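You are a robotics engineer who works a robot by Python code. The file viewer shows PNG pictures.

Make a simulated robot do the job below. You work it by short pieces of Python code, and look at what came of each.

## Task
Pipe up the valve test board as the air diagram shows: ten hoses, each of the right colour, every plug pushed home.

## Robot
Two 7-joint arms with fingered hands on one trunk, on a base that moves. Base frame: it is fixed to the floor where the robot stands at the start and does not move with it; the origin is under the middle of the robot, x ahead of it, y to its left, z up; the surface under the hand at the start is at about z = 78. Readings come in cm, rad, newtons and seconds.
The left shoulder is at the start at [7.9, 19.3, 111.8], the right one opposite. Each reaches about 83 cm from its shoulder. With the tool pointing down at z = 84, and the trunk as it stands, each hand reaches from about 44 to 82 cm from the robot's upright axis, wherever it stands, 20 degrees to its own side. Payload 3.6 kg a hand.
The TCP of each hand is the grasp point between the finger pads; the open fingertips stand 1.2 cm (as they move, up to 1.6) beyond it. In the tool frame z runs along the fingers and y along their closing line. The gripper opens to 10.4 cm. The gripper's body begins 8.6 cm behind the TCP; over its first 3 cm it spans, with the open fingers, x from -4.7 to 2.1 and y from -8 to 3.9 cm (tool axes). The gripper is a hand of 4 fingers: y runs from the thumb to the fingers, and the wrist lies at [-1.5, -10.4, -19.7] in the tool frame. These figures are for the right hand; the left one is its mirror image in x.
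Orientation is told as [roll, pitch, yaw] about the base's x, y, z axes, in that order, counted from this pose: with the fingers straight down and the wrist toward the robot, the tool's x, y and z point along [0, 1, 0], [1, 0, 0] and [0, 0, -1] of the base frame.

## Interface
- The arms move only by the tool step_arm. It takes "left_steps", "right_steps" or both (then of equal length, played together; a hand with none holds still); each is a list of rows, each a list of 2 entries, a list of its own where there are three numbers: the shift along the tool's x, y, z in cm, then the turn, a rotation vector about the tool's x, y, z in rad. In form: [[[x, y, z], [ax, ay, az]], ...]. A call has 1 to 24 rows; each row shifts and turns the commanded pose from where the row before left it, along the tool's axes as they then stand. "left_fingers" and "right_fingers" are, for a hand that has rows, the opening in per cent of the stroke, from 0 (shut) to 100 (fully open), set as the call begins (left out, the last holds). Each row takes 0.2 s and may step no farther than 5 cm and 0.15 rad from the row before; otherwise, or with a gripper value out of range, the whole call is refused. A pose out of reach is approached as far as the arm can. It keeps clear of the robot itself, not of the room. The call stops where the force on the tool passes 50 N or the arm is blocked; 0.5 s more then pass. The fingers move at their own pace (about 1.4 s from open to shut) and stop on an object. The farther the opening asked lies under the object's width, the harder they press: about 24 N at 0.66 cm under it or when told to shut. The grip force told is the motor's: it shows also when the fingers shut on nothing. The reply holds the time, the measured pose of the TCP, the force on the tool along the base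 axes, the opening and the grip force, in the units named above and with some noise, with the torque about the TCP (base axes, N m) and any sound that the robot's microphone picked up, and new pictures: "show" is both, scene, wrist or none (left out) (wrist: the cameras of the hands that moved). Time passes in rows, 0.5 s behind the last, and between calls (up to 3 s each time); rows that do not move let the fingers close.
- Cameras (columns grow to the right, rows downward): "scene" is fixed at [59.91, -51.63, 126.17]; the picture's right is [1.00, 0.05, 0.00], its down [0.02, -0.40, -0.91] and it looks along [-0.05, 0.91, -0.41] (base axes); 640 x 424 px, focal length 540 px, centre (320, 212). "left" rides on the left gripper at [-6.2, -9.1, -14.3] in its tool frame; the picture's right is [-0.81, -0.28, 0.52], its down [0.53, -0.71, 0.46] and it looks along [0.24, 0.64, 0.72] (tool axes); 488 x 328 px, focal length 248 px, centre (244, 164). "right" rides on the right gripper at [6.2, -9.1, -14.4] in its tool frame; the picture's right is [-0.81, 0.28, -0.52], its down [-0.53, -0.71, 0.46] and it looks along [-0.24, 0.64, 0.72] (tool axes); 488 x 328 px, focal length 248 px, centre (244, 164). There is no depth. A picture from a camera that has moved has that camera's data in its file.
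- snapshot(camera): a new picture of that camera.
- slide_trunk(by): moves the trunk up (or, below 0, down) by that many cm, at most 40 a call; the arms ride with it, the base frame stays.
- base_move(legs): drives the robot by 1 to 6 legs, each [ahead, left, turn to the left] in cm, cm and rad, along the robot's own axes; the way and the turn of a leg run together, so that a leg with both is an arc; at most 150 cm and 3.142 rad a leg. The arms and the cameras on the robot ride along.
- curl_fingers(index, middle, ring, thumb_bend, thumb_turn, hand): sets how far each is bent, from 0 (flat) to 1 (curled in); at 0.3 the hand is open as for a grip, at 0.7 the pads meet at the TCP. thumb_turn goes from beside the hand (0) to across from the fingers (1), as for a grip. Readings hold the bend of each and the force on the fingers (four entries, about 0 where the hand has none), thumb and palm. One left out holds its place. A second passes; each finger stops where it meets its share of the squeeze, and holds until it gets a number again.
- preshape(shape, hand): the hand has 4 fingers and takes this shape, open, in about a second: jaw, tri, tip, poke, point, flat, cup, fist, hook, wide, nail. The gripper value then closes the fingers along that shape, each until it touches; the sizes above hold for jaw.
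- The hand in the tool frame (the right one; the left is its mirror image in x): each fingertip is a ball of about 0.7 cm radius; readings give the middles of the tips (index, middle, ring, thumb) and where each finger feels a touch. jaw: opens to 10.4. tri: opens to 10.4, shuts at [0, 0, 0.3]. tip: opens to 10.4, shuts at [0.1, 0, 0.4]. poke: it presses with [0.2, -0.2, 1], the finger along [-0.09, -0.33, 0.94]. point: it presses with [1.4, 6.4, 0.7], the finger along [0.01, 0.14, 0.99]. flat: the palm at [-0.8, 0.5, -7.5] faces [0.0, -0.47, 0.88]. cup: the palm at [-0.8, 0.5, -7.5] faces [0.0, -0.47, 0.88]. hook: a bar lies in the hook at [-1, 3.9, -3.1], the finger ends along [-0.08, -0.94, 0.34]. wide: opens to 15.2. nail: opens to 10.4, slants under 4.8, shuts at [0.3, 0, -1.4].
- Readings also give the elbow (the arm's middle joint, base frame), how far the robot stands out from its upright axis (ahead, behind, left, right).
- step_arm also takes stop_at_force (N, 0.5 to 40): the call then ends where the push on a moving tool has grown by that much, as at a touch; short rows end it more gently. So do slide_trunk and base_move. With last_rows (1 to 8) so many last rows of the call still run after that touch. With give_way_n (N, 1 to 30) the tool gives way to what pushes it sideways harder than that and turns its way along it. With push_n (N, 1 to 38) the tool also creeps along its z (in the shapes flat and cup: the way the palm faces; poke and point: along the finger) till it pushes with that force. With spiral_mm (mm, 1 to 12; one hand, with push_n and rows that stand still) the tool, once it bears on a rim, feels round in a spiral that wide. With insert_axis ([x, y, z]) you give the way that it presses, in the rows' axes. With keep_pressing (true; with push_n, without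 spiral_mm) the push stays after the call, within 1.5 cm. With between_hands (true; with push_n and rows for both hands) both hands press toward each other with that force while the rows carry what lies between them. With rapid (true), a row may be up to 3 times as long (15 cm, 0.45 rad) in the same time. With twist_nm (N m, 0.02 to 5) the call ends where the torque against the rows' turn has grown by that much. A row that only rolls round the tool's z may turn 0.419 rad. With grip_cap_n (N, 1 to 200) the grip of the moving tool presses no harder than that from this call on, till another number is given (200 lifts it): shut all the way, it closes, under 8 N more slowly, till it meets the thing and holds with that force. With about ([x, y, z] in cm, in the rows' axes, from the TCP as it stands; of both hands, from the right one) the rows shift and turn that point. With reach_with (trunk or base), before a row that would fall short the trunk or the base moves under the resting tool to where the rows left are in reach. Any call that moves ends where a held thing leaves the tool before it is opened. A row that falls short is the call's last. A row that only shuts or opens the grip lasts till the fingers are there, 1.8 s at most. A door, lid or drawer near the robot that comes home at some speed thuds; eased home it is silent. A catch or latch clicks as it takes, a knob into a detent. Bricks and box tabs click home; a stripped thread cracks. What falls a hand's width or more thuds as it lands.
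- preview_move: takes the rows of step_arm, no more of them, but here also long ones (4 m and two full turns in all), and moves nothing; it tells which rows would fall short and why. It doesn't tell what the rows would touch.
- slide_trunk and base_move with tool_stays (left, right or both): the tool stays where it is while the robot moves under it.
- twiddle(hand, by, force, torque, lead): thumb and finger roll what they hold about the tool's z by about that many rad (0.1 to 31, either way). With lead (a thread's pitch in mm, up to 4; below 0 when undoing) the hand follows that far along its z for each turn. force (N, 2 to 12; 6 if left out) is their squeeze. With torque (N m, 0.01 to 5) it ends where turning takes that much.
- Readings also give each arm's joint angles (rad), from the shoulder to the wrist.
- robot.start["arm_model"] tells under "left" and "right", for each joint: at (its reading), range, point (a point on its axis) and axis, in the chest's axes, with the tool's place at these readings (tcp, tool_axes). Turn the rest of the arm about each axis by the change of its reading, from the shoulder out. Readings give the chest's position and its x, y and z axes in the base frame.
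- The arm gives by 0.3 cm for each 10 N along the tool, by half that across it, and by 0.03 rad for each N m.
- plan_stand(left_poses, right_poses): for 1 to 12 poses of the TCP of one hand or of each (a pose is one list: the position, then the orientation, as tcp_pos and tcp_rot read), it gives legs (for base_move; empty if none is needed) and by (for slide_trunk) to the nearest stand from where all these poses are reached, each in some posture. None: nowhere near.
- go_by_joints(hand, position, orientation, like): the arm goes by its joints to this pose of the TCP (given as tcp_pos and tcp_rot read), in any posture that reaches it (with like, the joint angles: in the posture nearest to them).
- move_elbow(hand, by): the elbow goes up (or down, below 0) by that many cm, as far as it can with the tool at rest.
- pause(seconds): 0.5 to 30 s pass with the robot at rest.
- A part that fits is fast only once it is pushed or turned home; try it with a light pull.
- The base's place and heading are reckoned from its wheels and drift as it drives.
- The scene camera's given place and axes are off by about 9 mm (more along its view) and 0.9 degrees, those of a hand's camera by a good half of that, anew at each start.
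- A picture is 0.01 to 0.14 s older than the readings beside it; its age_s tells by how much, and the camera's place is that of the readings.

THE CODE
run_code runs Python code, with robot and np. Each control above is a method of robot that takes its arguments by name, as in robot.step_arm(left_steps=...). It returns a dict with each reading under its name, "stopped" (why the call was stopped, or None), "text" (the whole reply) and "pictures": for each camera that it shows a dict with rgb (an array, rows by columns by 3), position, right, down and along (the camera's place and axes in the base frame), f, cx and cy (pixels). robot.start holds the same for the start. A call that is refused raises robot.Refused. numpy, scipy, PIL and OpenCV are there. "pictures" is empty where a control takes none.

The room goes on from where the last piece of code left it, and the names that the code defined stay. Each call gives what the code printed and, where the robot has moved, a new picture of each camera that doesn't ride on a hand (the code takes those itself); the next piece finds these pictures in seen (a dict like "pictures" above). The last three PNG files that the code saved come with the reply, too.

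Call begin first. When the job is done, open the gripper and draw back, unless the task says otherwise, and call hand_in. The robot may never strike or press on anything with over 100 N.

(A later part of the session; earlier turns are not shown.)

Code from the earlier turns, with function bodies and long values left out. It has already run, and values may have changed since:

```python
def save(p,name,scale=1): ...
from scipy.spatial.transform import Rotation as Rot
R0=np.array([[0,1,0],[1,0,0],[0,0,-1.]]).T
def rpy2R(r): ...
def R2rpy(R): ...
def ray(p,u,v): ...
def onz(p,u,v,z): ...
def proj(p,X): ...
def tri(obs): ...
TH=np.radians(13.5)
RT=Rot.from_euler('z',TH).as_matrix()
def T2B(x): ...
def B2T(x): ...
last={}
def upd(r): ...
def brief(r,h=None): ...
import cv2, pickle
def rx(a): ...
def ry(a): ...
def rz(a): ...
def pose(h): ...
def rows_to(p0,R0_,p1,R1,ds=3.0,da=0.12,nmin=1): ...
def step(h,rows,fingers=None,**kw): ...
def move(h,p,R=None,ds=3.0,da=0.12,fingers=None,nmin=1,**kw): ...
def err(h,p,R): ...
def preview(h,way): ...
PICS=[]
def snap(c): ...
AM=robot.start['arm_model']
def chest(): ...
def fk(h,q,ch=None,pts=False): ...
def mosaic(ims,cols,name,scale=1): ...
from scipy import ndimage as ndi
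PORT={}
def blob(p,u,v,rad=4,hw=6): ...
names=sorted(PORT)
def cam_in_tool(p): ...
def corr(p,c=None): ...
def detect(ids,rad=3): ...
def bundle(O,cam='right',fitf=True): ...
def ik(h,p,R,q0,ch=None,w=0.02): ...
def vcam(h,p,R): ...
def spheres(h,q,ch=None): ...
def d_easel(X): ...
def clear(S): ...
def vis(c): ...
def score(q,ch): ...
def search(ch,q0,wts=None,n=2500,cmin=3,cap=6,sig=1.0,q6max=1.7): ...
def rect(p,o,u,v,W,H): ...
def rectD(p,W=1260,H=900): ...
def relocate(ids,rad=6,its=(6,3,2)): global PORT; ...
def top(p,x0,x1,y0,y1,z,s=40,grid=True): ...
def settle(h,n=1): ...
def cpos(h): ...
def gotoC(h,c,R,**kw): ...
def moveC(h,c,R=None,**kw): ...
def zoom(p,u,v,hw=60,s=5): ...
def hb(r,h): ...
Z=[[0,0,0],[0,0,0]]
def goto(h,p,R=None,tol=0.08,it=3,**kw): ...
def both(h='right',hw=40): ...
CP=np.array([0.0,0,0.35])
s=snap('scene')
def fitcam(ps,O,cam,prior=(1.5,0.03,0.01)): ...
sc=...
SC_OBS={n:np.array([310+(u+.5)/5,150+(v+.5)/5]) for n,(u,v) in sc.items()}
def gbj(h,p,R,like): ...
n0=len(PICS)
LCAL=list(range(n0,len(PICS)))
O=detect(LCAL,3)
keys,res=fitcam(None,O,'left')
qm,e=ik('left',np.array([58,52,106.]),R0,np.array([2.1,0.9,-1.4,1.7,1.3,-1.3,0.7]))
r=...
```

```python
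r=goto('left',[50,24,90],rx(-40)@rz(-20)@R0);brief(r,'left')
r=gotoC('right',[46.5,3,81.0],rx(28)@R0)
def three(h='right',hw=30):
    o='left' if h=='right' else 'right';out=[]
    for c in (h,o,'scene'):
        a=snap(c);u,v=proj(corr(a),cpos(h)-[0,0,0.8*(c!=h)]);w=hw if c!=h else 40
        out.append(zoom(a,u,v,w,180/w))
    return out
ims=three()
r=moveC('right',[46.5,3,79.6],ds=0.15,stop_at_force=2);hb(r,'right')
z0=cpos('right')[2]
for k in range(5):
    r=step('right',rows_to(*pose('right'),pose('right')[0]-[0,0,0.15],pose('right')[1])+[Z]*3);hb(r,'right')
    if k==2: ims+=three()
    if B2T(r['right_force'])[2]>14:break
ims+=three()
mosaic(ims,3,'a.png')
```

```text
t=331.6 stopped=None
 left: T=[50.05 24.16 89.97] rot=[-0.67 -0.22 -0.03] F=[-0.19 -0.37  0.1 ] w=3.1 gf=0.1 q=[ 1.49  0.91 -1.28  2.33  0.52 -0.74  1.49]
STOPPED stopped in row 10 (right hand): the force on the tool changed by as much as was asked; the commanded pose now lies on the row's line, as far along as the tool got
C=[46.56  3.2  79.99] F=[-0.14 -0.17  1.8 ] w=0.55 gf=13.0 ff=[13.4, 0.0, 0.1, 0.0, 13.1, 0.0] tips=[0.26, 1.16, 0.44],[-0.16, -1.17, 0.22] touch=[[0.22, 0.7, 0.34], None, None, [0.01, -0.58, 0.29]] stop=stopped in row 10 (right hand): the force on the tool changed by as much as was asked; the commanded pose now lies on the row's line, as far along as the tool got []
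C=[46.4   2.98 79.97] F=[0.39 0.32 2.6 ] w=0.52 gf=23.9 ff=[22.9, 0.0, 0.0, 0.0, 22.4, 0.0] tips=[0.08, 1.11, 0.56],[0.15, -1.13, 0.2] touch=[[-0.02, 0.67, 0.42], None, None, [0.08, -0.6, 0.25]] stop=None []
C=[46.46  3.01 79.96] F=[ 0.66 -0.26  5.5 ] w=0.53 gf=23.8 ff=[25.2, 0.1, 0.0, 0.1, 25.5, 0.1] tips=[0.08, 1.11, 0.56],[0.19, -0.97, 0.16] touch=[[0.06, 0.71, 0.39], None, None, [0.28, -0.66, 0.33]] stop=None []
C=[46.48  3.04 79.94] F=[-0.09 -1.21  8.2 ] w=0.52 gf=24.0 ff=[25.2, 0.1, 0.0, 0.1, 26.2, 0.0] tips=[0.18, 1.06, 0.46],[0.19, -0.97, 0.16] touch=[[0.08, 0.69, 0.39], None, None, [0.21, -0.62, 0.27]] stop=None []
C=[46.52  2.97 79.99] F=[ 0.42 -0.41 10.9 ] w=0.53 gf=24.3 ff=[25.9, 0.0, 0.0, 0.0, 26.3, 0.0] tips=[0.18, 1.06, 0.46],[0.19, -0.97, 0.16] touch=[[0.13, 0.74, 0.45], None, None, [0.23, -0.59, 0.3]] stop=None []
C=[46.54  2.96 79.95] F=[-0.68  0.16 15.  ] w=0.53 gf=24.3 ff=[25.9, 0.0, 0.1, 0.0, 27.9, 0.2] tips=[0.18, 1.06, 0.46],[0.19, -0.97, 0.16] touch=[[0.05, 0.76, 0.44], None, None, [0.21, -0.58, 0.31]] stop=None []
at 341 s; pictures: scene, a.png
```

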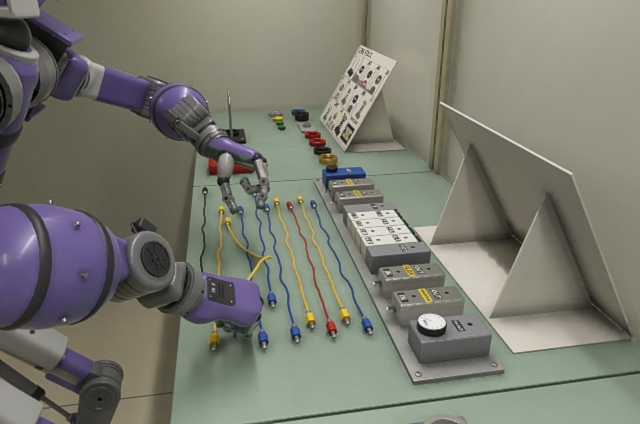

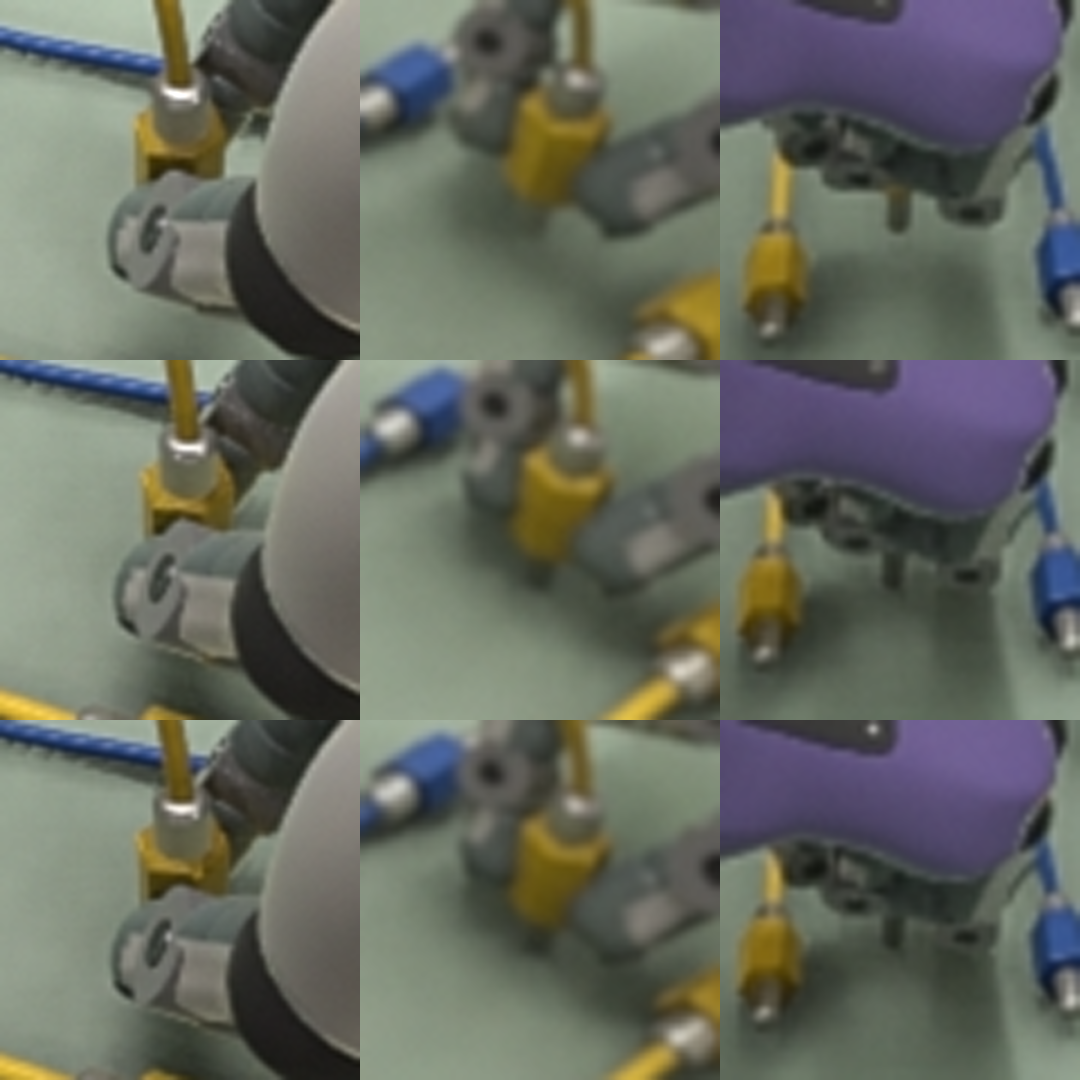

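```python
r=step('right',rows_to(*pose('right'),pose('right')[0]+[0,0,2.0],pose('right')[1],ds=0.5));hb(r,'right')
r=goto('left',[58,50,96],R0)
r=gotoC('right',[46.5,2,85],rx(28)@R0)
r=moveC('right',[46.5,-5,83],rx(-35)@R0,ds=1.5)
r=gotoC('right',[46.5,-7.4,80.3],rx(-60)@R0);hb(r,'right')
r=moveC('right',[46.5,-7.4,78.4],ds=0.2,stop_at_force=2);hb(r,'right')
r=step('right',[Z]*3,22);hb(r,'right')
r=moveC('right',[46.5,-7.4,84],ds=1)
r=gotoC('right',[52,-3,88],rx(-15)@R0)
print(last['robot x, y, heading'],B2T(list(last['robot x, y, heading'][:2])+[0]))
```

```text
C=[46.46  3.13 81.37] F=[-0.55 -0.59 -0.1 ] w=0.57 gf=10.9 ff=[10.3, 0.0, 0.1, 0.0, 10.3, 0.0] tips=[0.12, 0.97, 0.46],[-0.33, -1.2, 0.23] touch=[[-0.02, 0.66, 0.45], None, None, [-0.18, -0.72, 0.29]] stop=None []
C=[46.63 -7.4  80.24] F=[-0.12 -0.49 -0.5 ] w=0.59 gf=10.6 ff=[11.2, 0.1, 0.0, 0.0, 11.3, 0.0] tips=[0.15, 1.09, 0.5],[0.1, -1.19, 0.29] touch=[[0.1, 0.62, 0.47], None, None, [0.03, -0.8, 0.31]] stop=None []
STOPPED stopped in row 10 (right hand): the force on the tool changed by as much as was asked; the commanded pose now lies on the row's line, as far along as the tool got
C=[46.36 -7.49 78.94] F=[-0.34  0.29  0.9 ] w=0.67 gf=13.3 ff=[13.3, 0.1, 0.0, 0.0, 13.3, 0.0] tips=[0.07, 1.02, 0.47],[0.05, -1.22, 0.33] touch=[[0.02, 0.67, 0.38], None, None, [0.13, -0.74, 0.32]] stop=stopped in row 10 (right hand): the force on the tool changed by as much as was asked; the commanded pose now lies on the row's line, as far along as the tool got []
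C=[46.37 -7.49 78.94] F=[-0.63  0.36 -0.7 ] w=2.33 gf=0.0 ff=[0.1, 0.1, 0.0, 0.1, 0.0, 0.0] tips=[0.01, 1.91, 0.37],[-0.03, -1.81, 0.41] touch=None stop=None []
[-0.17, 26.25, 0.242] [ 5.96 25.56  0.  ]
at 364 s; pictures: scene
```

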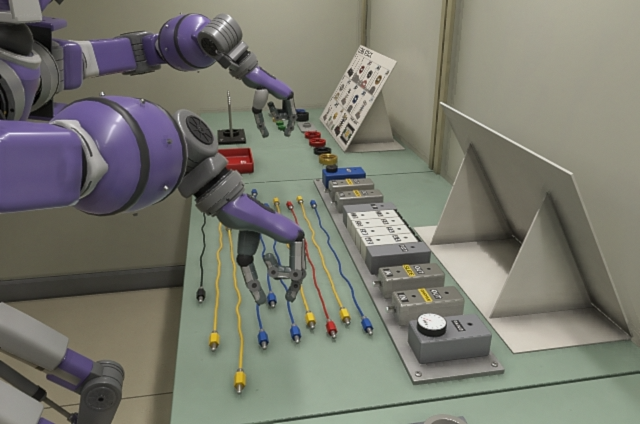

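```python
def colmask(im,col):
    f=im.astype(float)+1;R_,G_,B_=f[...,0],f[...,1],f[...,2];S=R_+G_+B_
    if col=='red': return (R_/S>0.47)&(G_/S<0.28)
    if col=='blue': return (B_/S>0.42)&(R_/S<0.29)
    if col=='yellow': return (B_/S<0.22)&(R_/S>0.40)&(G_/S>0.30)
    if col=='black': return (S<3*75)&(G_/S<0.352)
ZAX=78.6
def findplug(p,xy,col,sgn,rad=3.5,s=40):
    x0,y0=xy[:2];im=top(p,x0-rad,x0+rad,y0-rad,y0+rad,ZAX,s,grid=False)
    m=colmask(im,col).astype(np.uint8)
    m=cv2.morphologyEx(m,cv2.MORPH_CLOSE,np.ones((5,5),np.uint8))
    k=cv2.getStructuringElement(cv2.MORPH_ELLIPSE,(int(.85*s),)*2)
    mo=cv2.morphologyEx(m,cv2.MORPH_OPEN,k);lab,n=ndi.label(mo)
    if n==0: return None,None,im
    cs=np.array(ndi.center_of_mass(mo,lab,range(1,n+1)));i=np.argmin(np.linalg.norm(cs-rad*s,axis=1))
    vv,uu=np.mgrid[:im.shape[0],:im.shape[1]];X=x0+rad-(vv+.5)/s;Y=y0+rad-(uu+.5)/s
    b=lab==i+1;c=np.array([X[b].mean(),Y[b].mean()])
    w,V=np.linalg.eigh(np.cov(np.c_[X[b],Y[b]].T));d=np.array(sgn,float) if np.ndim(sgn) else np.array([0,float(sgn)])
    f=cv2.GaussianBlur(im.astype(np.float32),(0,0),2)+1;ch=(f[...,1]-0.5*(f[...,0]+f[...,2]))/f.sum(2);gch=np.median(ch)
    metal=np.clip((gch-ch)/gch-0.35,0,0.4)*(~colmask(im,col) if col!='black' else 1)
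    for it in range(4):
        nn=np.array([-d[1],d[0]]);a=(X-c[0])*d[0]+(Y-c[1])*d[1];l=(X-c[0])*nn[0]+(Y-c[1])*nn[1]
        w1=metal*(abs(a-1.65)<.35)*(abs(l)<.65);w2=metal*(abs(a+1.55)<.3)*(abs(l)<.65)
        if w1.sum()<5 or w2.sum()<5: break
        l1=(w1*l).sum()/w1.sum();l2=(w2*l).sum()/w2.sum();d=d+nn*(l1-l2)/3.2;d/=np.linalg.norm(d)
    im=im.copy();P=lambda q:(int((y0+rad-q[1])*s),int((x0+rad-q[0])*s))
    cv2.line(im,P(c-2*d),P(c+2.2*d),(255,0,255),1);nn=np.array([-d[1],d[0]])
    for t in(-1,1):cv2.line(im,P(c+t*d-.8*nn),P(c+t*d+.8*nn),(255,0,255),1)
    return c,d,im
def pickR(h,d,tilt=60):
    sg=-1 if h=='right' else 1
    yaw=np.degrees(np.arctan2(d[1],d[0]))-90*sg;yaw=(yaw+180)%360-180
    return rz(yaw)@rx(sg*tilt)@R0
ims=[]
r=goto('right',[63,-4,87],R0);r=settle('right');cR_,dR_,im=findplug(snap('right'),[60.6,1.3],'red',-1);ims.append(im);print(cR_,dR_)
r=goto('left',[63,55,87],R0,fingers=22);r=settle('left');cL_,dL_,im=findplug(snap('left'),[60.6,49.6],'red',1);ims.append(im);print(cL_,dL_)
mosaic(ims,2,'a.png',1.5)
for h,c,d in (('right',cR_,dR_),('left',cL_,dL_)):
    RR=pickR(h,d);print(preview(h,[(np.r_[c,86],RR),(np.r_[c,78.8],RR)]).split('\n')[0])
```

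```text
[60.64  1.6 ] [-0.01 -1.  ]
[60.5  49.64] [-0.07  1.  ]
every row is in reach
every row is in reach
at 369 s; pictures: scene, a.png
```

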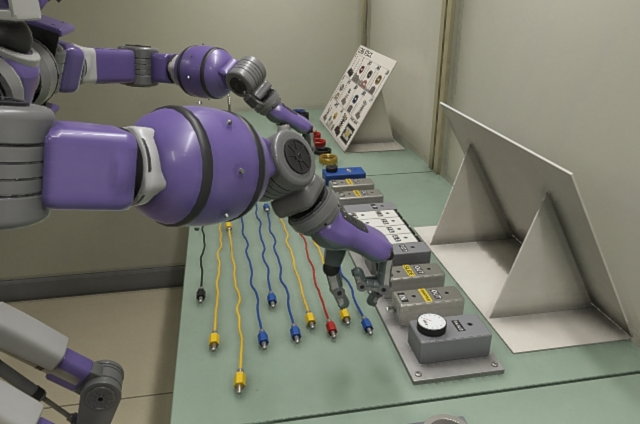

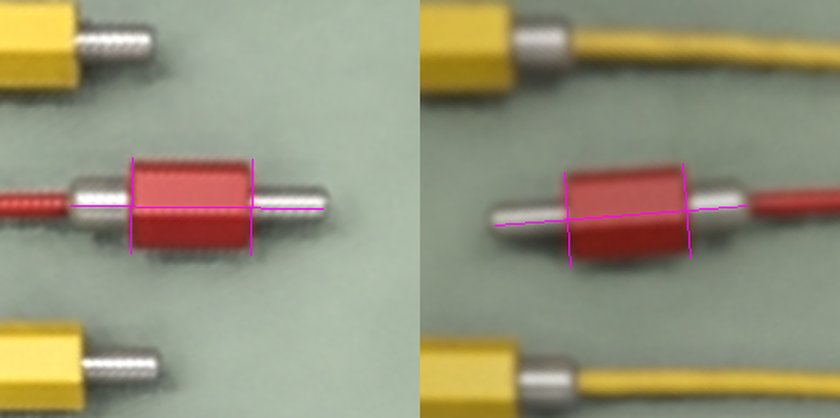

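```python
BACK=0.4
INH={}   # plug in hand: tip point and direction in tool frame
def armlow(h):
    S_=spheres(h,last[h+'_joint angles'])[13:];S_=S_[S_[:,0]+S_[:,3]>37]
    return (S_[:,2]-S_[:,3]).min()
def pick_down(h,c,d,tilt=60,op=21):
    RR=pickR(h,d,tilt);g=np.asarray(c)-BACK*np.asarray(d)
    r=moveC(h,np.r_[g,max(86,cpos(h)[2])],pickR(h,d,25),fingers=op)
    r=gotoC(h,np.r_[g,84],RR);al=armlow(h);print('arm low',al,last[h+'_joint angles'])
    if al<86: raise RuntimeError('arm low')
    r=moveC(h,np.r_[g,81],RR,ds=0.5,stop_at_force=3)
    if r['stopped']: hb(r,h);return r
    r=gotoC(h,np.r_[g,80.6],RR,tol=0.06)
    r=moveC(h,np.r_[g,78.3],RR,ds=0.2,stop_at_force=3);hb(r,h);print('target',g)
    return r
def pick_close(h,c,d):
    r=step(h,[Z]*3,0,grip_cap_n=8);hb(r,h)
    p,R=pose(h);dd=np.r_[d,0];cp=cpos(h)
    nn=np.cross(dd,[0,0,1]);cc=np.r_[c,cp[2]-0.08];cc=cc-nn*((cc-cp)@nn)
    INH[h]=(R.T@(cc+2.2*dd-p),R.T@dd)
    r=move(h,p+[0,0,1.5],R,ds=0.4);hb(r,h)
    r=step(h,[Z]*3,0,grip_cap_n=200);hb(r,h)
    return r
r=pick_down('right',cR_,dR_);ims=both();mosaic(ims,2,'a.png')
```

```text
arm low 89.95081171216387 [2.213, 0.394, -2.244, 1.803, 0.696, -1.805, 1.229]
STOPPED stopped in row 9 (right hand): the force on the tool changed by as much as was asked; the commanded pose now lies on the row's line, as far along as the tool got
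C=[60.62  2.27 79.36] F=[-1.01 -1.2   2.7 ] w=2.18 gf=0.0 ff=[1.9, 0.1, 0.0, 0.0, 0.5, 0.1] tips=[0.0, 1.78, 0.42],[-0.09, -1.79, 0.29] touch=[[0.35, 2.86, -1.56], None, None, [0.69, -2.31, -0.96]] stop=stopped in row 9 (right hand): the force on the tool changed by as much as was asked; the commanded pose now lies on the row's line, as far along as the tool got []
target [60.64  2.  ]
at 378 s; pictures: scene, a.png
```

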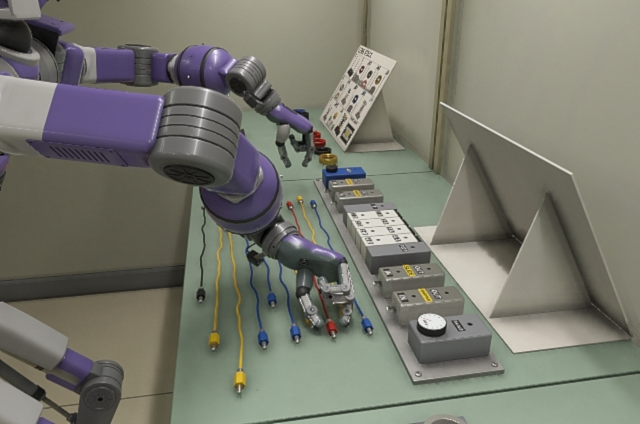

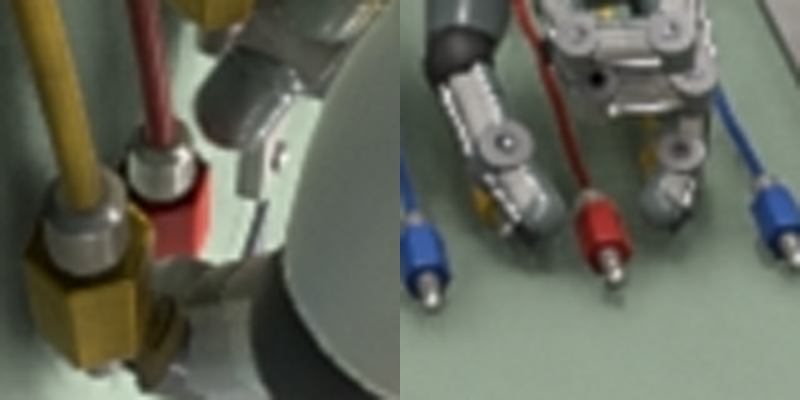

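```python
def drag(h,c,d,to,d2=None,tilt=20,op=21,lift=0.15):
    RR=pickR(h,d,tilt);g=np.asarray(c)-0.1*np.asarray(d)
    r=moveC(h,np.r_[cpos(h)[:2],max(83,cpos(h)[2])],fingers=op)
    r=gotoC(h,np.r_[g,83],RR)
    r=gotoC(h,np.r_[g,80.6],RR,tol=0.06)
    r=moveC(h,np.r_[g,78.3],RR,ds=0.2,stop_at_force=3);hb(r,h)
    if cpos(h)[2]>79.15: raise RuntimeError('high')
    r=step(h,[Z]*3,0,grip_cap_n=5);hb(r,h)
    z=cpos(h)[2];d2=d if d2 is None else d2
    r=moveC(h,np.r_[np.asarray(to)-0.1*np.asarray(d2),z+lift],pickR(h,d2,tilt),ds=0.6,da=0.06);hb(r,h)
    r=step(h,[Z]*2,op,grip_cap_n=200)
    r=moveC(h,cpos(h)+[0,0,4],ds=1)
def look(h,xy,col,d=None,off=(2.4,5.5),z=87):
    sg=-1 if h=='right' else 1
    r=moveC(h,np.r_[cpos(h)[:2],max(85,cpos(h)[2])])
    r=goto(h,[min(xy[0]+off[0],64.5),xy[1]+sg*off[1],z],R0);r=settle(h)
    c,d,im=findplug(snap(h),xy,col,sg if d is None else d);print(h,col,c,d);return c,d,im
drag('right',cR_,dR_,cR_+2.5*dR_)
cR_,dR_,im1=look('right',cR_+2.5*dR_,'red')
cL_,dL_,im2=findplug(snap('left'),[60.6,48],'red',1);print(cL_,dL_)
mosaic([im1,im2],2,'a.png',1.5)
```

```text
STOPPED stopped in row 11 (right hand): the force on the tool changed by as much as was asked; the commanded pose now lies on the row's line, as far along as the tool got
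C=[60.97  1.73 78.97] F=[-0.05 -0.19  0.3 ] w=2.26 gf=0.1 ff=[0.3, 0.1, 0.0, 0.0, 0.1, 0.0] tips=[0.0, 1.78, 0.42],[0.04, -1.91, 0.33] touch=[[0.32, 1.98, 1.23], None, None, None] stop=stopped in row 11 (right hand): the force on the tool changed by as much as was asked; the commanded pose now lies on the row's line, as far along as the tool got []
C=[60.95  1.73 79.02] F=[-0.53 -0.9   2.  ] w=1.1 gf=4.9 ff=[3.9, 0.0, 0.0, 0.0, 4.4, 0.0] tips=[0.1, 1.1, 0.37],[0.01, -1.33, 0.34] touch=[[0.19, 0.61, 0.52], None, None, [0.09, -0.83, 0.49]] stop=None []
C=[60.37 -0.83 79.16] F=[0.28 0.75 1.5 ] w=1.09 gf=4.8 ff=[3.0, 0.0, 0.0, 0.1, 2.8, 0.0] tips=[0.12, 0.94, 0.22],[0.09, -1.09, 0.23] touch=[[0.22, 0.47, 0.63], None, None, [0.14, -0.61, 0.49]] stop=None []
right red [60.39 -0.76] [ 0.02 -1.  ]
[60.55 47.18] [-0.01  1.  ]
at 396 s; pictures: scene, a.png
```

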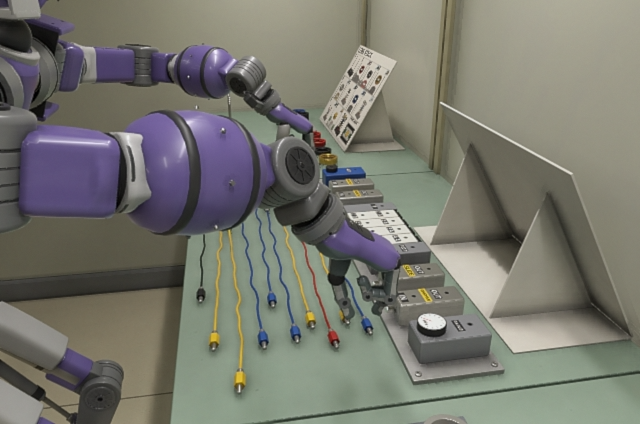

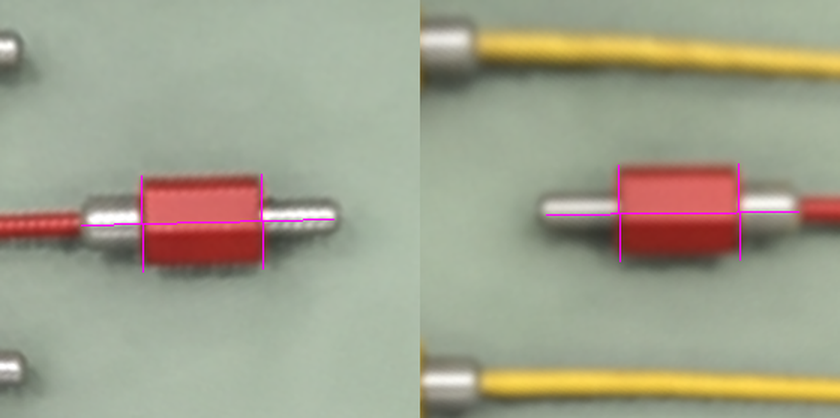

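```python
r=pick_down('right',cR_,dR_);ims=both()
if cpos('right')[2]<78.85:
    r=pick_close('right',cR_,dR_);ims+=both()
mosaic(ims,len(ims),'a.png');print(INH)
```

```text
arm low 89.96949200182179 [2.199, 0.48, -2.255, 1.855, 0.607, -1.778, 1.194]
STOPPED stopped in row 12 (right hand): the force on the tool changed by as much as was asked; the commanded pose now lies on the row's line, as far along as the tool got
C=[60.37 -0.62 78.78] F=[-0.87 -0.61  2.1 ] w=2.01 gf=0.1 ff=[1.2, 0.0, 0.1, 0.0, 0.4, 0.1] tips=[0.04, 1.81, 0.46],[-0.03, -1.88, 0.34] touch=[[0.25, 2.0, 1.12], None, None, [0.4, -2.14, 1.05]] stop=stopped in row 12 (right hand): the force on the tool changed by as much as was asked; the commanded pose now lies on the row's line, as far along as the tool got []
target [60.38 -0.36]
C=[60.41 -0.65 78.81] F=[-0.19  0.05  2.  ] w=0.92 gf=7.8 ff=[9.0, 0.0, 0.0, 0.0, 7.1, 0.0] tips=[0.07, 1.08, 0.4],[0.03, -1.33, 0.24] touch=[[0.11, 0.87, 0.68], None, None, [0.23, -0.83, 0.38]] stop=None []
C=[60.43 -0.46 80.23] F=[ 0.25 -0.26 -0.2 ] w=0.96 gf=3.8 ff=[3.5, 0.1, 0.0, 0.1, 3.5, 0.0] tips=[0.07, 1.08, 0.4],[0.13, -1.35, 0.32] touch=[[0.04, 0.55, 0.33], None, None, [0.25, -0.8, 0.4]] stop=None []
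C=[60.43 -0.48 80.21] F=[-0.24 -0.56  0.1 ] w=0.58 gf=10.6 ff=[10.6, 0.0, 0.1, 0.0, 10.6, 0.1] tips=[0.06, 1.03, 0.32],[0.16, -1.24, 0.3] touch=[[0.01, 0.58, 0.36], None, None, [0.15, -0.69, 0.45]] stop=None []
{'right': (array([-1.09, -0.01,  2.39]), array([-0.5 , -0.  ,  0.87]))}
at 409 s; pictures: scene, a.png
```

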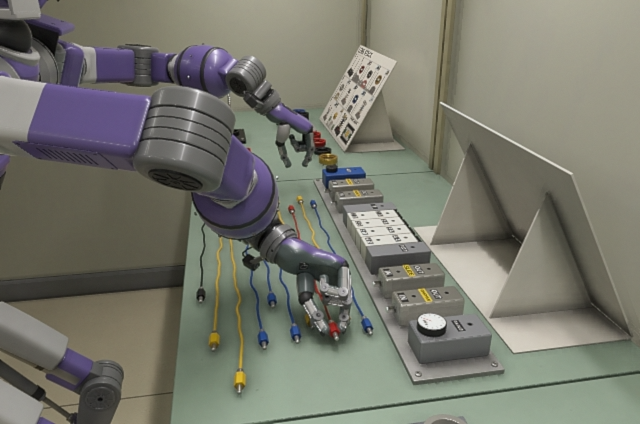

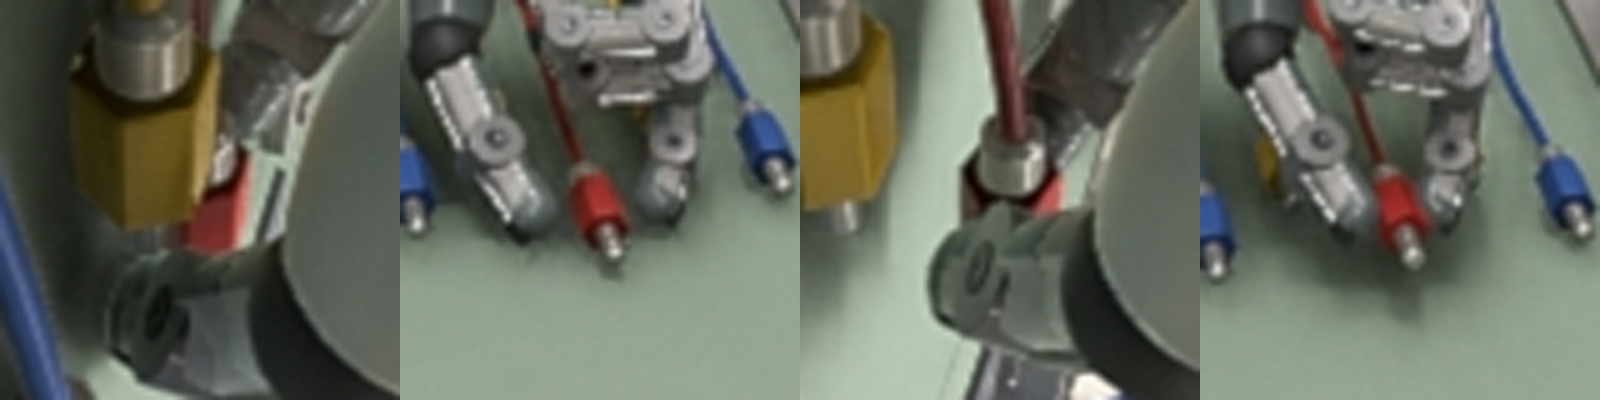

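```python
def upR(h,yaw=0):
    sg=1 if h=='right' else -1
    R=rz(yaw)@rx(30*sg)@R0;d=R@INH[h][1]
    v=np.cross(d,[0,0,-1]);return Rot.from_rotvec(v*np.arcsin(min(1,np.linalg.norm(v)))/max(np.linalg.norm(v),1e-9)).as_matrix()@R
def upright(h,dy=9,z=85.5,dx=0):
    sg=1 if h=='right' else -1;c=cpos(h)
    r=moveC(h,[c[0]+dx*.3,c[1]+sg*dy*.3,82.8],rx(-35*sg)@R0,ds=1.5)
    r=gotoC(h,[c[0]+dx,c[1]+sg*dy,z],upR(h),tol=0.3);hb(r,h);return r
upright('right')
r=settle('left');cL_,dL_,im2=findplug(snap('left'),cL_,'red',1);print(cL_,dL_)
r=pick_down('left',cL_,dL_);ims=both('left')
if cpos('left')[2]<78.85:
    r=pick_close('left',cL_,dL_);ims+=both('left')
mosaic(ims,len(ims),'a.png');print(INH)
```

```text
C=[60.49  8.49 85.45] F=[ 0.27 -0.17  0.  ] w=0.86 gf=10.7 ff=[10.1, 0.0, 0.0, 0.0, 10.1, 0.0] tips=[0.06, 1.03, 0.32],[0.08, -1.26, 0.18] touch=[[0.02, 0.59, 0.36], None, None, [0.1, -0.69, 0.32]] stop=None []
[60.62 49.12] [0.01 1.  ]
arm low 89.86874188984311 [1.864, 0.532, -1.768, 1.805, 0.305, -1.991, 0.859]
STOPPED stopped in row 12 (left hand): the force on the tool changed by as much as was asked; the commanded pose now lies on the row's line, as far along as the tool got
C=[60.68 48.63 78.67] F=[-0.32  0.8   2.7 ] w=1.86 gf=0.1 ff=[0.1, 0.1, 0.0, 0.1, 0.7, 0.0] tips=[-0.03, 1.77, 0.43],[0.1, -1.87, 0.43] touch=[None, None, None, [-0.33, -2.11, 1.11]] stop=stopped in row 12 (left hand): the force on the tool changed by as much as was asked; the commanded pose now lies on the row's line, as far along as the tool got []
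target [60.61 48.72]
C=[60.77 48.77 78.81] F=[ 0.3  -0.48  4.  ] w=0.42 gf=8.0 ff=[10.0, 0.1, 0.0, 0.1, 8.9, 0.0] tips=[-0.12, 1.34, 0.53],[-0.01, -1.27, 0.33] touch=[[-0.07, 0.95, 0.63], None, None, [-0.14, -0.64, 0.49]] stop=None []
C=[60.78 48.74 80.23] F=[-0.96 -0.59  0.2 ] w=0.55 gf=3.7 ff=[5.6, 0.0, 0.1, 0.0, 5.2, 0.1] tips=[-0.11, 1.18, 0.49],[0.04, -1.23, 0.47] touch=[[-0.05, 0.65, 0.47], None, None, [-0.2, -0.75, 0.49]] stop=None []
C=[60.77 48.75 80.21] F=[ 0.93 -0.43 -0.1 ] w=0.47 gf=10.8 ff=[12.1, 0.0, 0.1, 0.0, 11.4, 0.1] tips=[-0.08, 1.15, 0.51],[-0.08, -1.23, 0.29] touch=[[-0.02, 0.76, 0.42], None, None, [-0.28, -0.76, 0.4]] stop=None []
{'right': (array([-1.09, -0.01,  2.39]), array([-0.5 , -0.  ,  0.87])), 'left': (array([ 1.2 , -0.01,  2.6 ]), array([ 0.5 , -0.  ,  0.87]))}
at 429 s; pictures: scene, a.png
```

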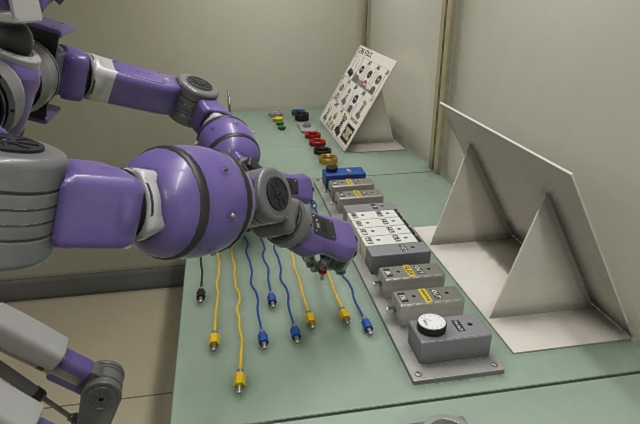

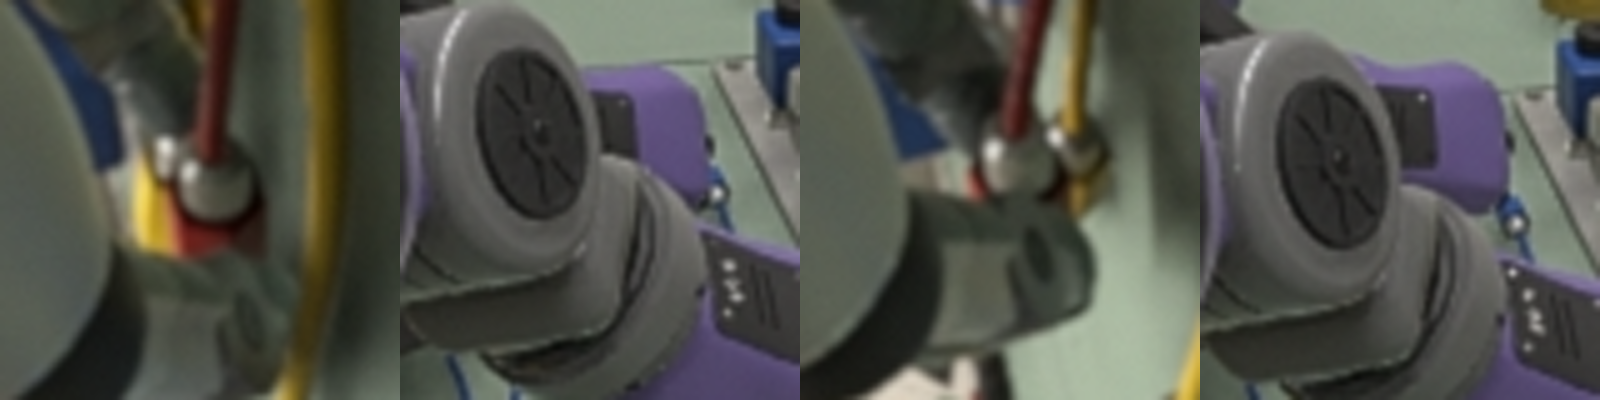

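```python
def tipR(h):
    p,R=pose(h);return p+R@INH[h][0]
def move2(tl,Rl,tr,Rr,ds=2.5,da=0.12,**kw):
    # targets are pinch points
    T={'left':(tl,Rl),'right':(tr,Rr)};n=1;G_={}
    for h,(t,R) in T.items():
        p0,R_=pose(h);R=R_ if R is None else R;G_[h]=(p0,R_,np.asarray(t,float)-R@CP,R)
        n=max(n,len(rows_to(*G_[h],ds,da)))
    rows={h:rows_to(*G_[h],ds,da,n) for h in T}
    for i in range(0,n,24):
        r=upd(robot.step_arm(left_steps=rows['left'][i:i+24],right_steps=rows['right'][i:i+24],**kw))
        if r['stopped']: print('STOPPED',r['stopped']);break
    for h in T:
        e,a=err(h,*G_[h][2:])
        if np.linalg.norm(e)>0.6 or np.linalg.norm(a)>2.5: print('SHORT',h,e,a,[l for l in r['text'].split('\n') if 'short' in l])
    return r
upright('left',dy=8,z=87)
r=move2([62,38,98],upR('left'),[62,6,98],upR('right'));hb(r,'left');hb(r,'right')
a=snap('left');b=snap('right');mosaic([a['rgb'],b['rgb']],2,'a.png',1.6)
```

```text
C=[60.91 40.68 87.06] F=[ 0.   -0.41 -0.6 ] w=0.35 gf=10.8 ff=[10.9, 0.1, 0.1, 0.1, 10.9, 0.0] tips=[-0.08, 1.15, 0.51],[0.05, -1.26, 0.33] touch=[[0.06, 0.69, 0.4], None, None, [-0.06, -0.71, 0.45]] stop=None []
C=[61.79 38.32 97.81] F=[-0.19  0.05  0.3 ] w=0.38 gf=10.8 ff=[11.9, 0.0, 0.0, 0.0, 11.9, 0.1] tips=[-0.08, 1.15, 0.51],[0.15, -1.18, 0.33] touch=[[0.04, 0.71, 0.51], None, None, [-0.11, -0.7, 0.45]] stop=None []
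C=[62.08  6.11 98.4 ] F=[ 0.74 -1.21  0.4 ] w=0.81 gf=11.0 ff=[9.7, 0.0, 0.0, 0.0, 9.6, 0.0] tips=[0.06, 1.03, 0.32],[-0.05, -1.22, 0.26] touch=[[0.0, 0.67, 0.41], None, None, [0.15, -0.72, 0.32]] stop=None []
at 436 s; pictures: scene, a.png
```

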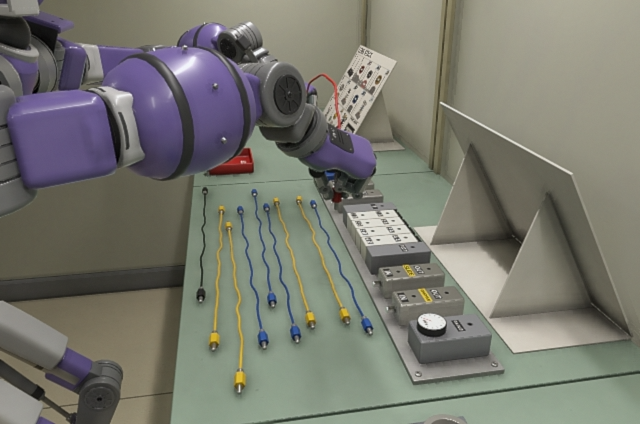

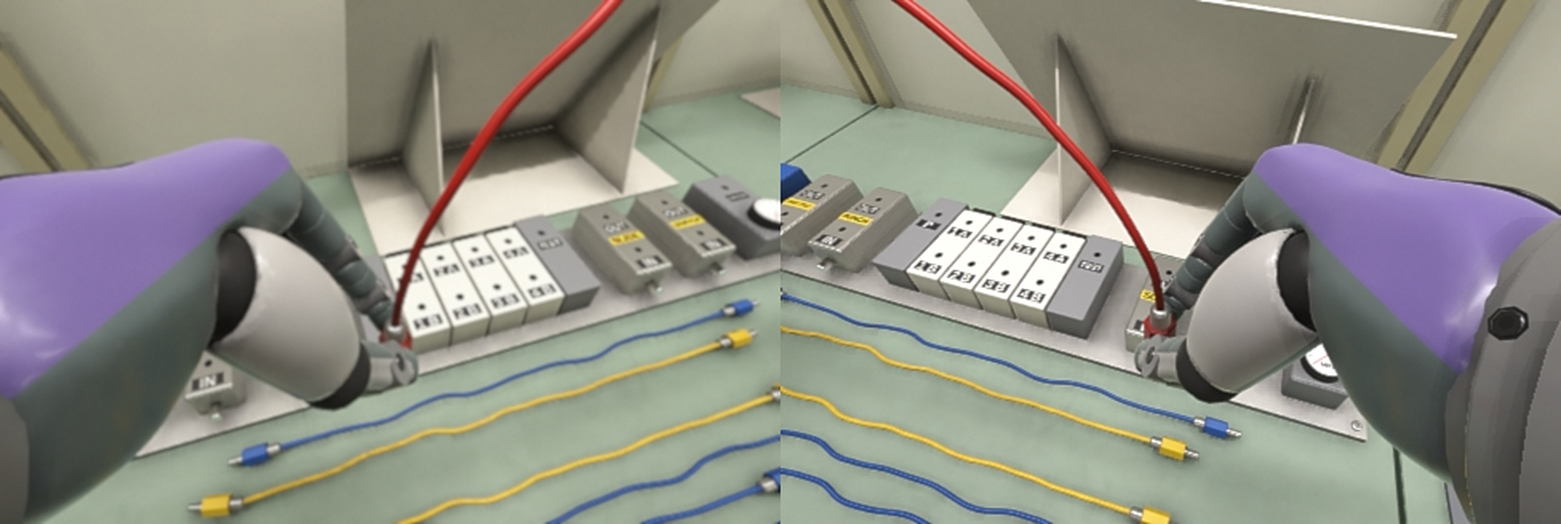

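```python
def basexy(): return B2T(list(last['robot x, y, heading'][:2])+[0])[:2]
def base_to(x,y):
    b=basexy();h=last['robot x, y, heading'][2]-TH;d=rz(-np.degrees(h))[:2,:2]@(np.array([x,y])-b)
    r=upd(robot.base_move(legs=[[float(d[0]),float(d[1]),0]]));print('base',basexy(),np.degrees(last['robot x, y, heading'][2]-TH),r['stopped']);return r
base_to(12,25.5)
r=move2([72,23,90],upR('left'),[72,-8,90],upR('right'))
r=upd(robot.pause(seconds=0.5))
a=snap('left');b=snap('right')
relocate([a['id'],b['id']],its=(5,3))
mosaic([a['rgb'],b['rgb']],2,'a.png',1.8)
```

```text
base [12.27 25.62] 0.25098708313975704 None
shift [ 0.14 -0.14 -0.16] rot [-0.12 -0.   -0.11] 13 0.3872233103287293
147 6 [0.23 0.2 ] [0.69 0.18]
148 7 [ 0.   -0.16] [0.12 0.05]
at 440 s; pictures: scene, a.png
```

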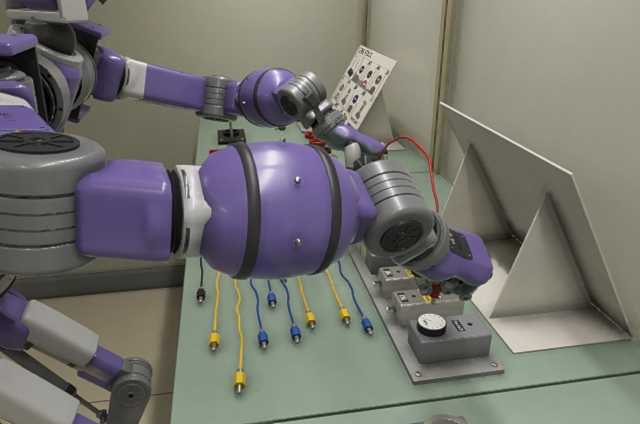

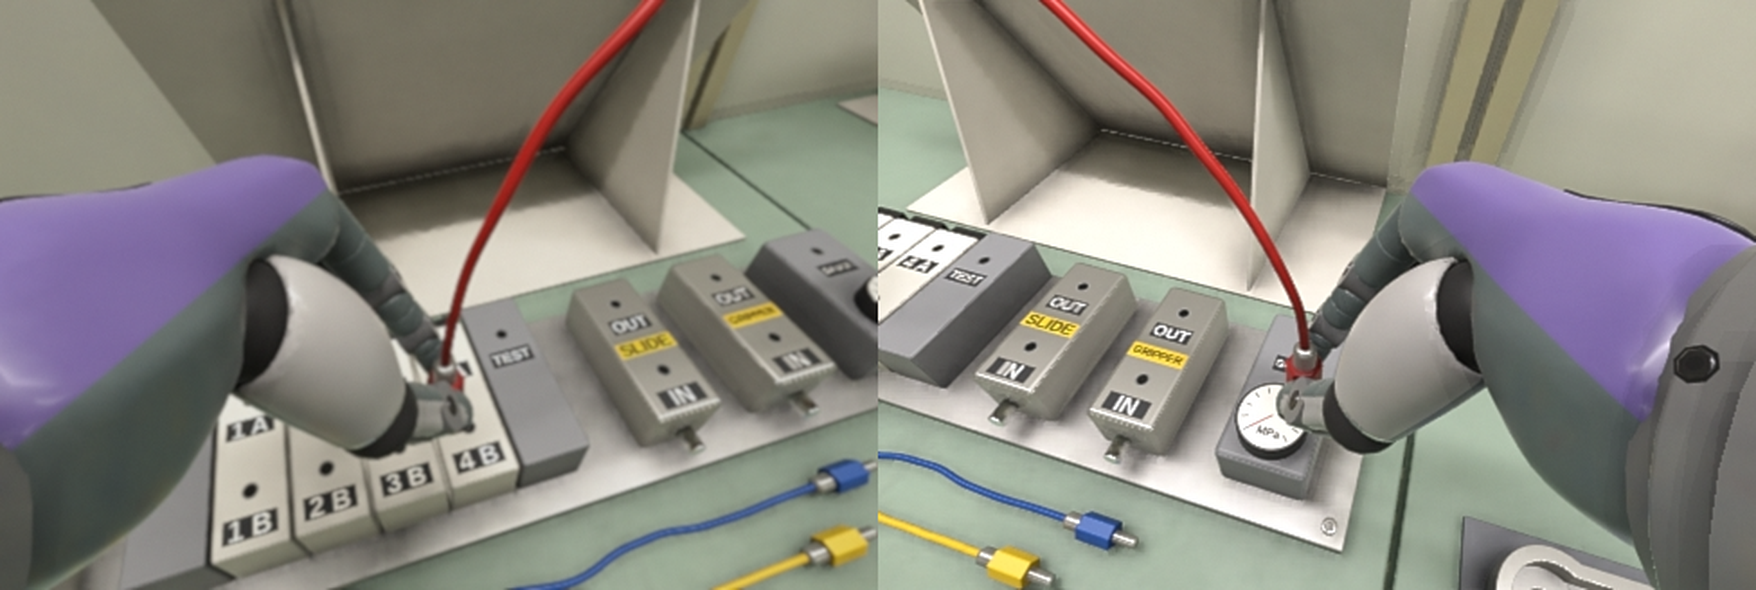

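```python
def gotoT(h,t,R,**kw): return goto(h,np.asarray(t,float)-R@INH[h][0],R,**kw)
def plugline(h):
    p,R=pose(h);return p+R@INH[h][0],R@INH[h][1]
def view(pic,ctr,hw=24,s=12,h=None,ports=(),line=None,gain=1.0):
    q=corr(pic);u0,v0=proj(q,ctr);u0=int(np.clip(u0,-100,700));v0=int(np.clip(v0,-100,500))
    im=zoom(pic,u0,v0,hw,s).copy()
    if gain!=1: im=np.clip(im*gain,0,255).astype(np.uint8)
    P=lambda X:tuple(np.round((proj(q,X)-[u0-hw,v0-hw])*s).astype(int).tolist())
    for n in ports: cv2.drawMarker(im,P(PORT[n]),(0,255,255),cv2.MARKER_CROSS,9,1)
    if h or line:
        t,d=plugline(h) if line is None else line
        for k in (0.22,1.2,3.2,4.2): cv2.circle(im,P(t-k*d),2,(0,255,0),-1)
    cv2.putText(im,f"{pic['id']} {pic['cam']} u0={u0-hw} v0={v0-hw} s={s}",(4,14),0,.45,(255,255,255))
    pic['crop']=(u0-hw,v0-hw,s)
    return im
RL=upR('left')
r=move2(PORT['TEST']+[0,0,5],RL,[72,2,88],rx(10)@upR('right'))
r=gotoT('left',PORT['TEST']+[0,0,0.8],RL);r=settle('left',2);hb(r,'left')
ims=[view(snap(c),PORT['TEST']+[0,0,2],h='left',ports=names) for c in ('right','scene','left')]
mosaic(ims,3,'a.png')
```

```text
C=[78.5  17.43 86.01] F=[ 0.16  1.09 -0.1 ] w=0.25 gf=10.6 ff=[11.3, 0.0, 0.0, 0.0, 11.4, 0.0] tips=[-0.09, 1.07, 0.47],[0.04, -1.06, 0.34] touch=[[-0.01, 0.63, 0.44], None, None, [-0.12, -0.61, 0.42]] stop=None []
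at 445 s; pictures: scene, a.png
```

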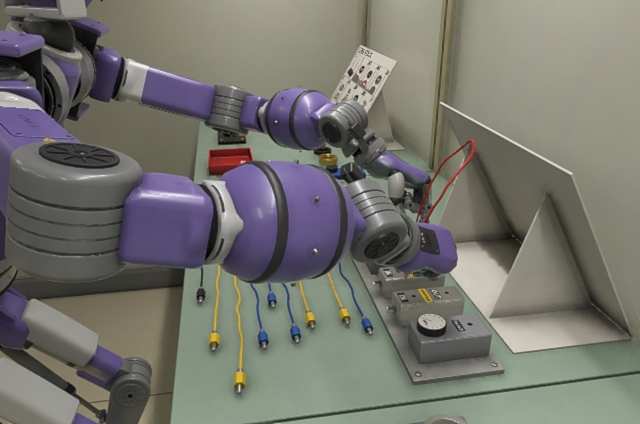

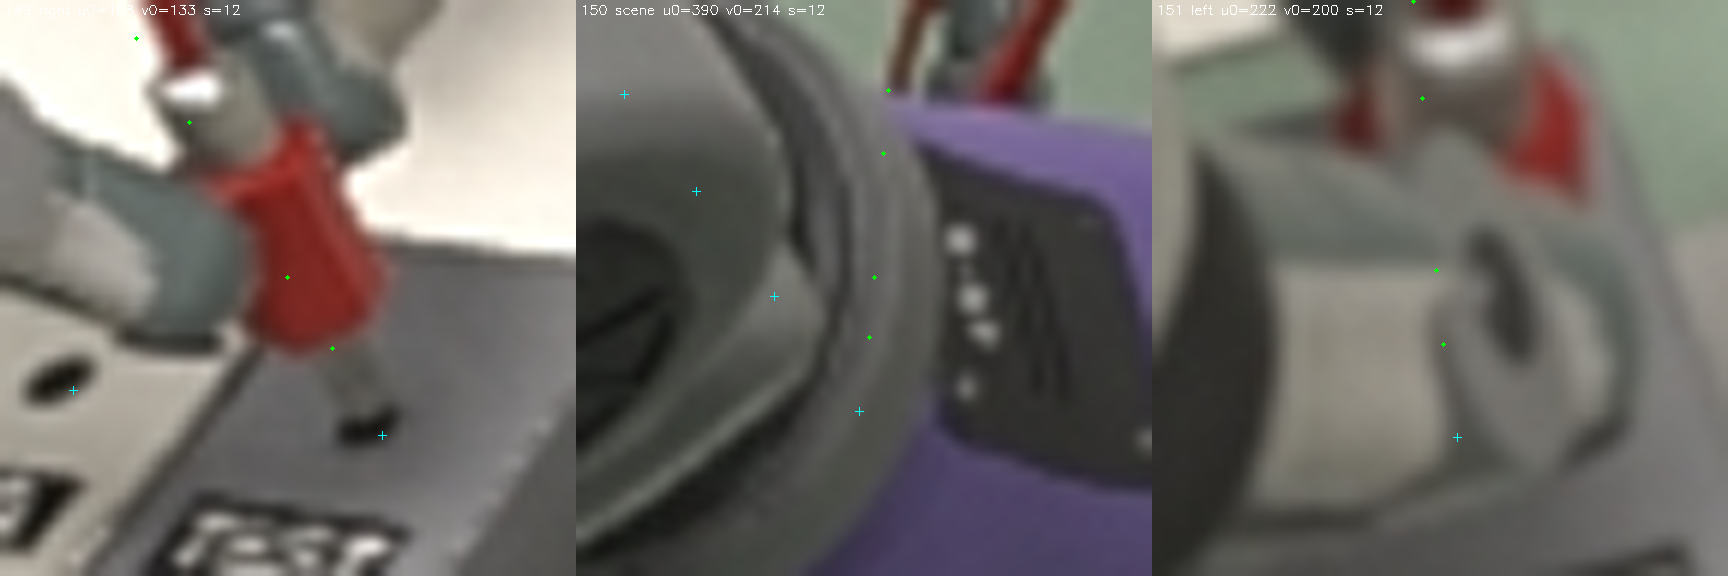

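```python
def down(h,dz,f=2,ds=0.15,**kw):
    p,R=pose(h);rows=rows_to(p,R,p-[0,0,dz],R,ds=ds)
    r=step(h,rows,stop_at_force=f,**kw) if f else step(h,rows,**kw)
    hb(r,h);return r
r=down('left',1.6);print(tipR('left')-PORT['TEST'])
ims=[view(snap(c),PORT['TEST']+[0,0,1.5],h='left',ports=names) for c in ('right','left')]
mosaic(ims,2,'a.png');print(r['text'][-300:])
```

```text
C=[78.46 17.36 85.24] F=[-1.24  0.81  0.2 ] w=0.32 gf=14.1 ff=[13.2, 0.0, 0.0, 0.1, 15.8, 0.1] tips=[-0.5, 0.99, 0.44],[0.12, -1.09, 0.32] touch=[[-0.35, 0.71, 0.37], None, None, [-0.03, -0.61, 0.38]] stop=stopped in row 7 (left hand): the force on the tool changed by as much as was asked; the commanded pose now lies on the row's line, as far along as the tool got []
[ 0.04 -0.03  0.21]
 53.0]
chest position: [11.73, 29.12, 113.14]
chest axes: [[0.8292, 0.2019, -0.5212], [-0.2367, 0.9716, -0.0001], [0.5064, 0.1235, 0.8534]]
stopped in row 7 (left hand): the force on the tool changed by as much as was asked; the commanded pose now lies on the row's line, as far along as the tool got
at 447 s; pictures: scene, a.png
```

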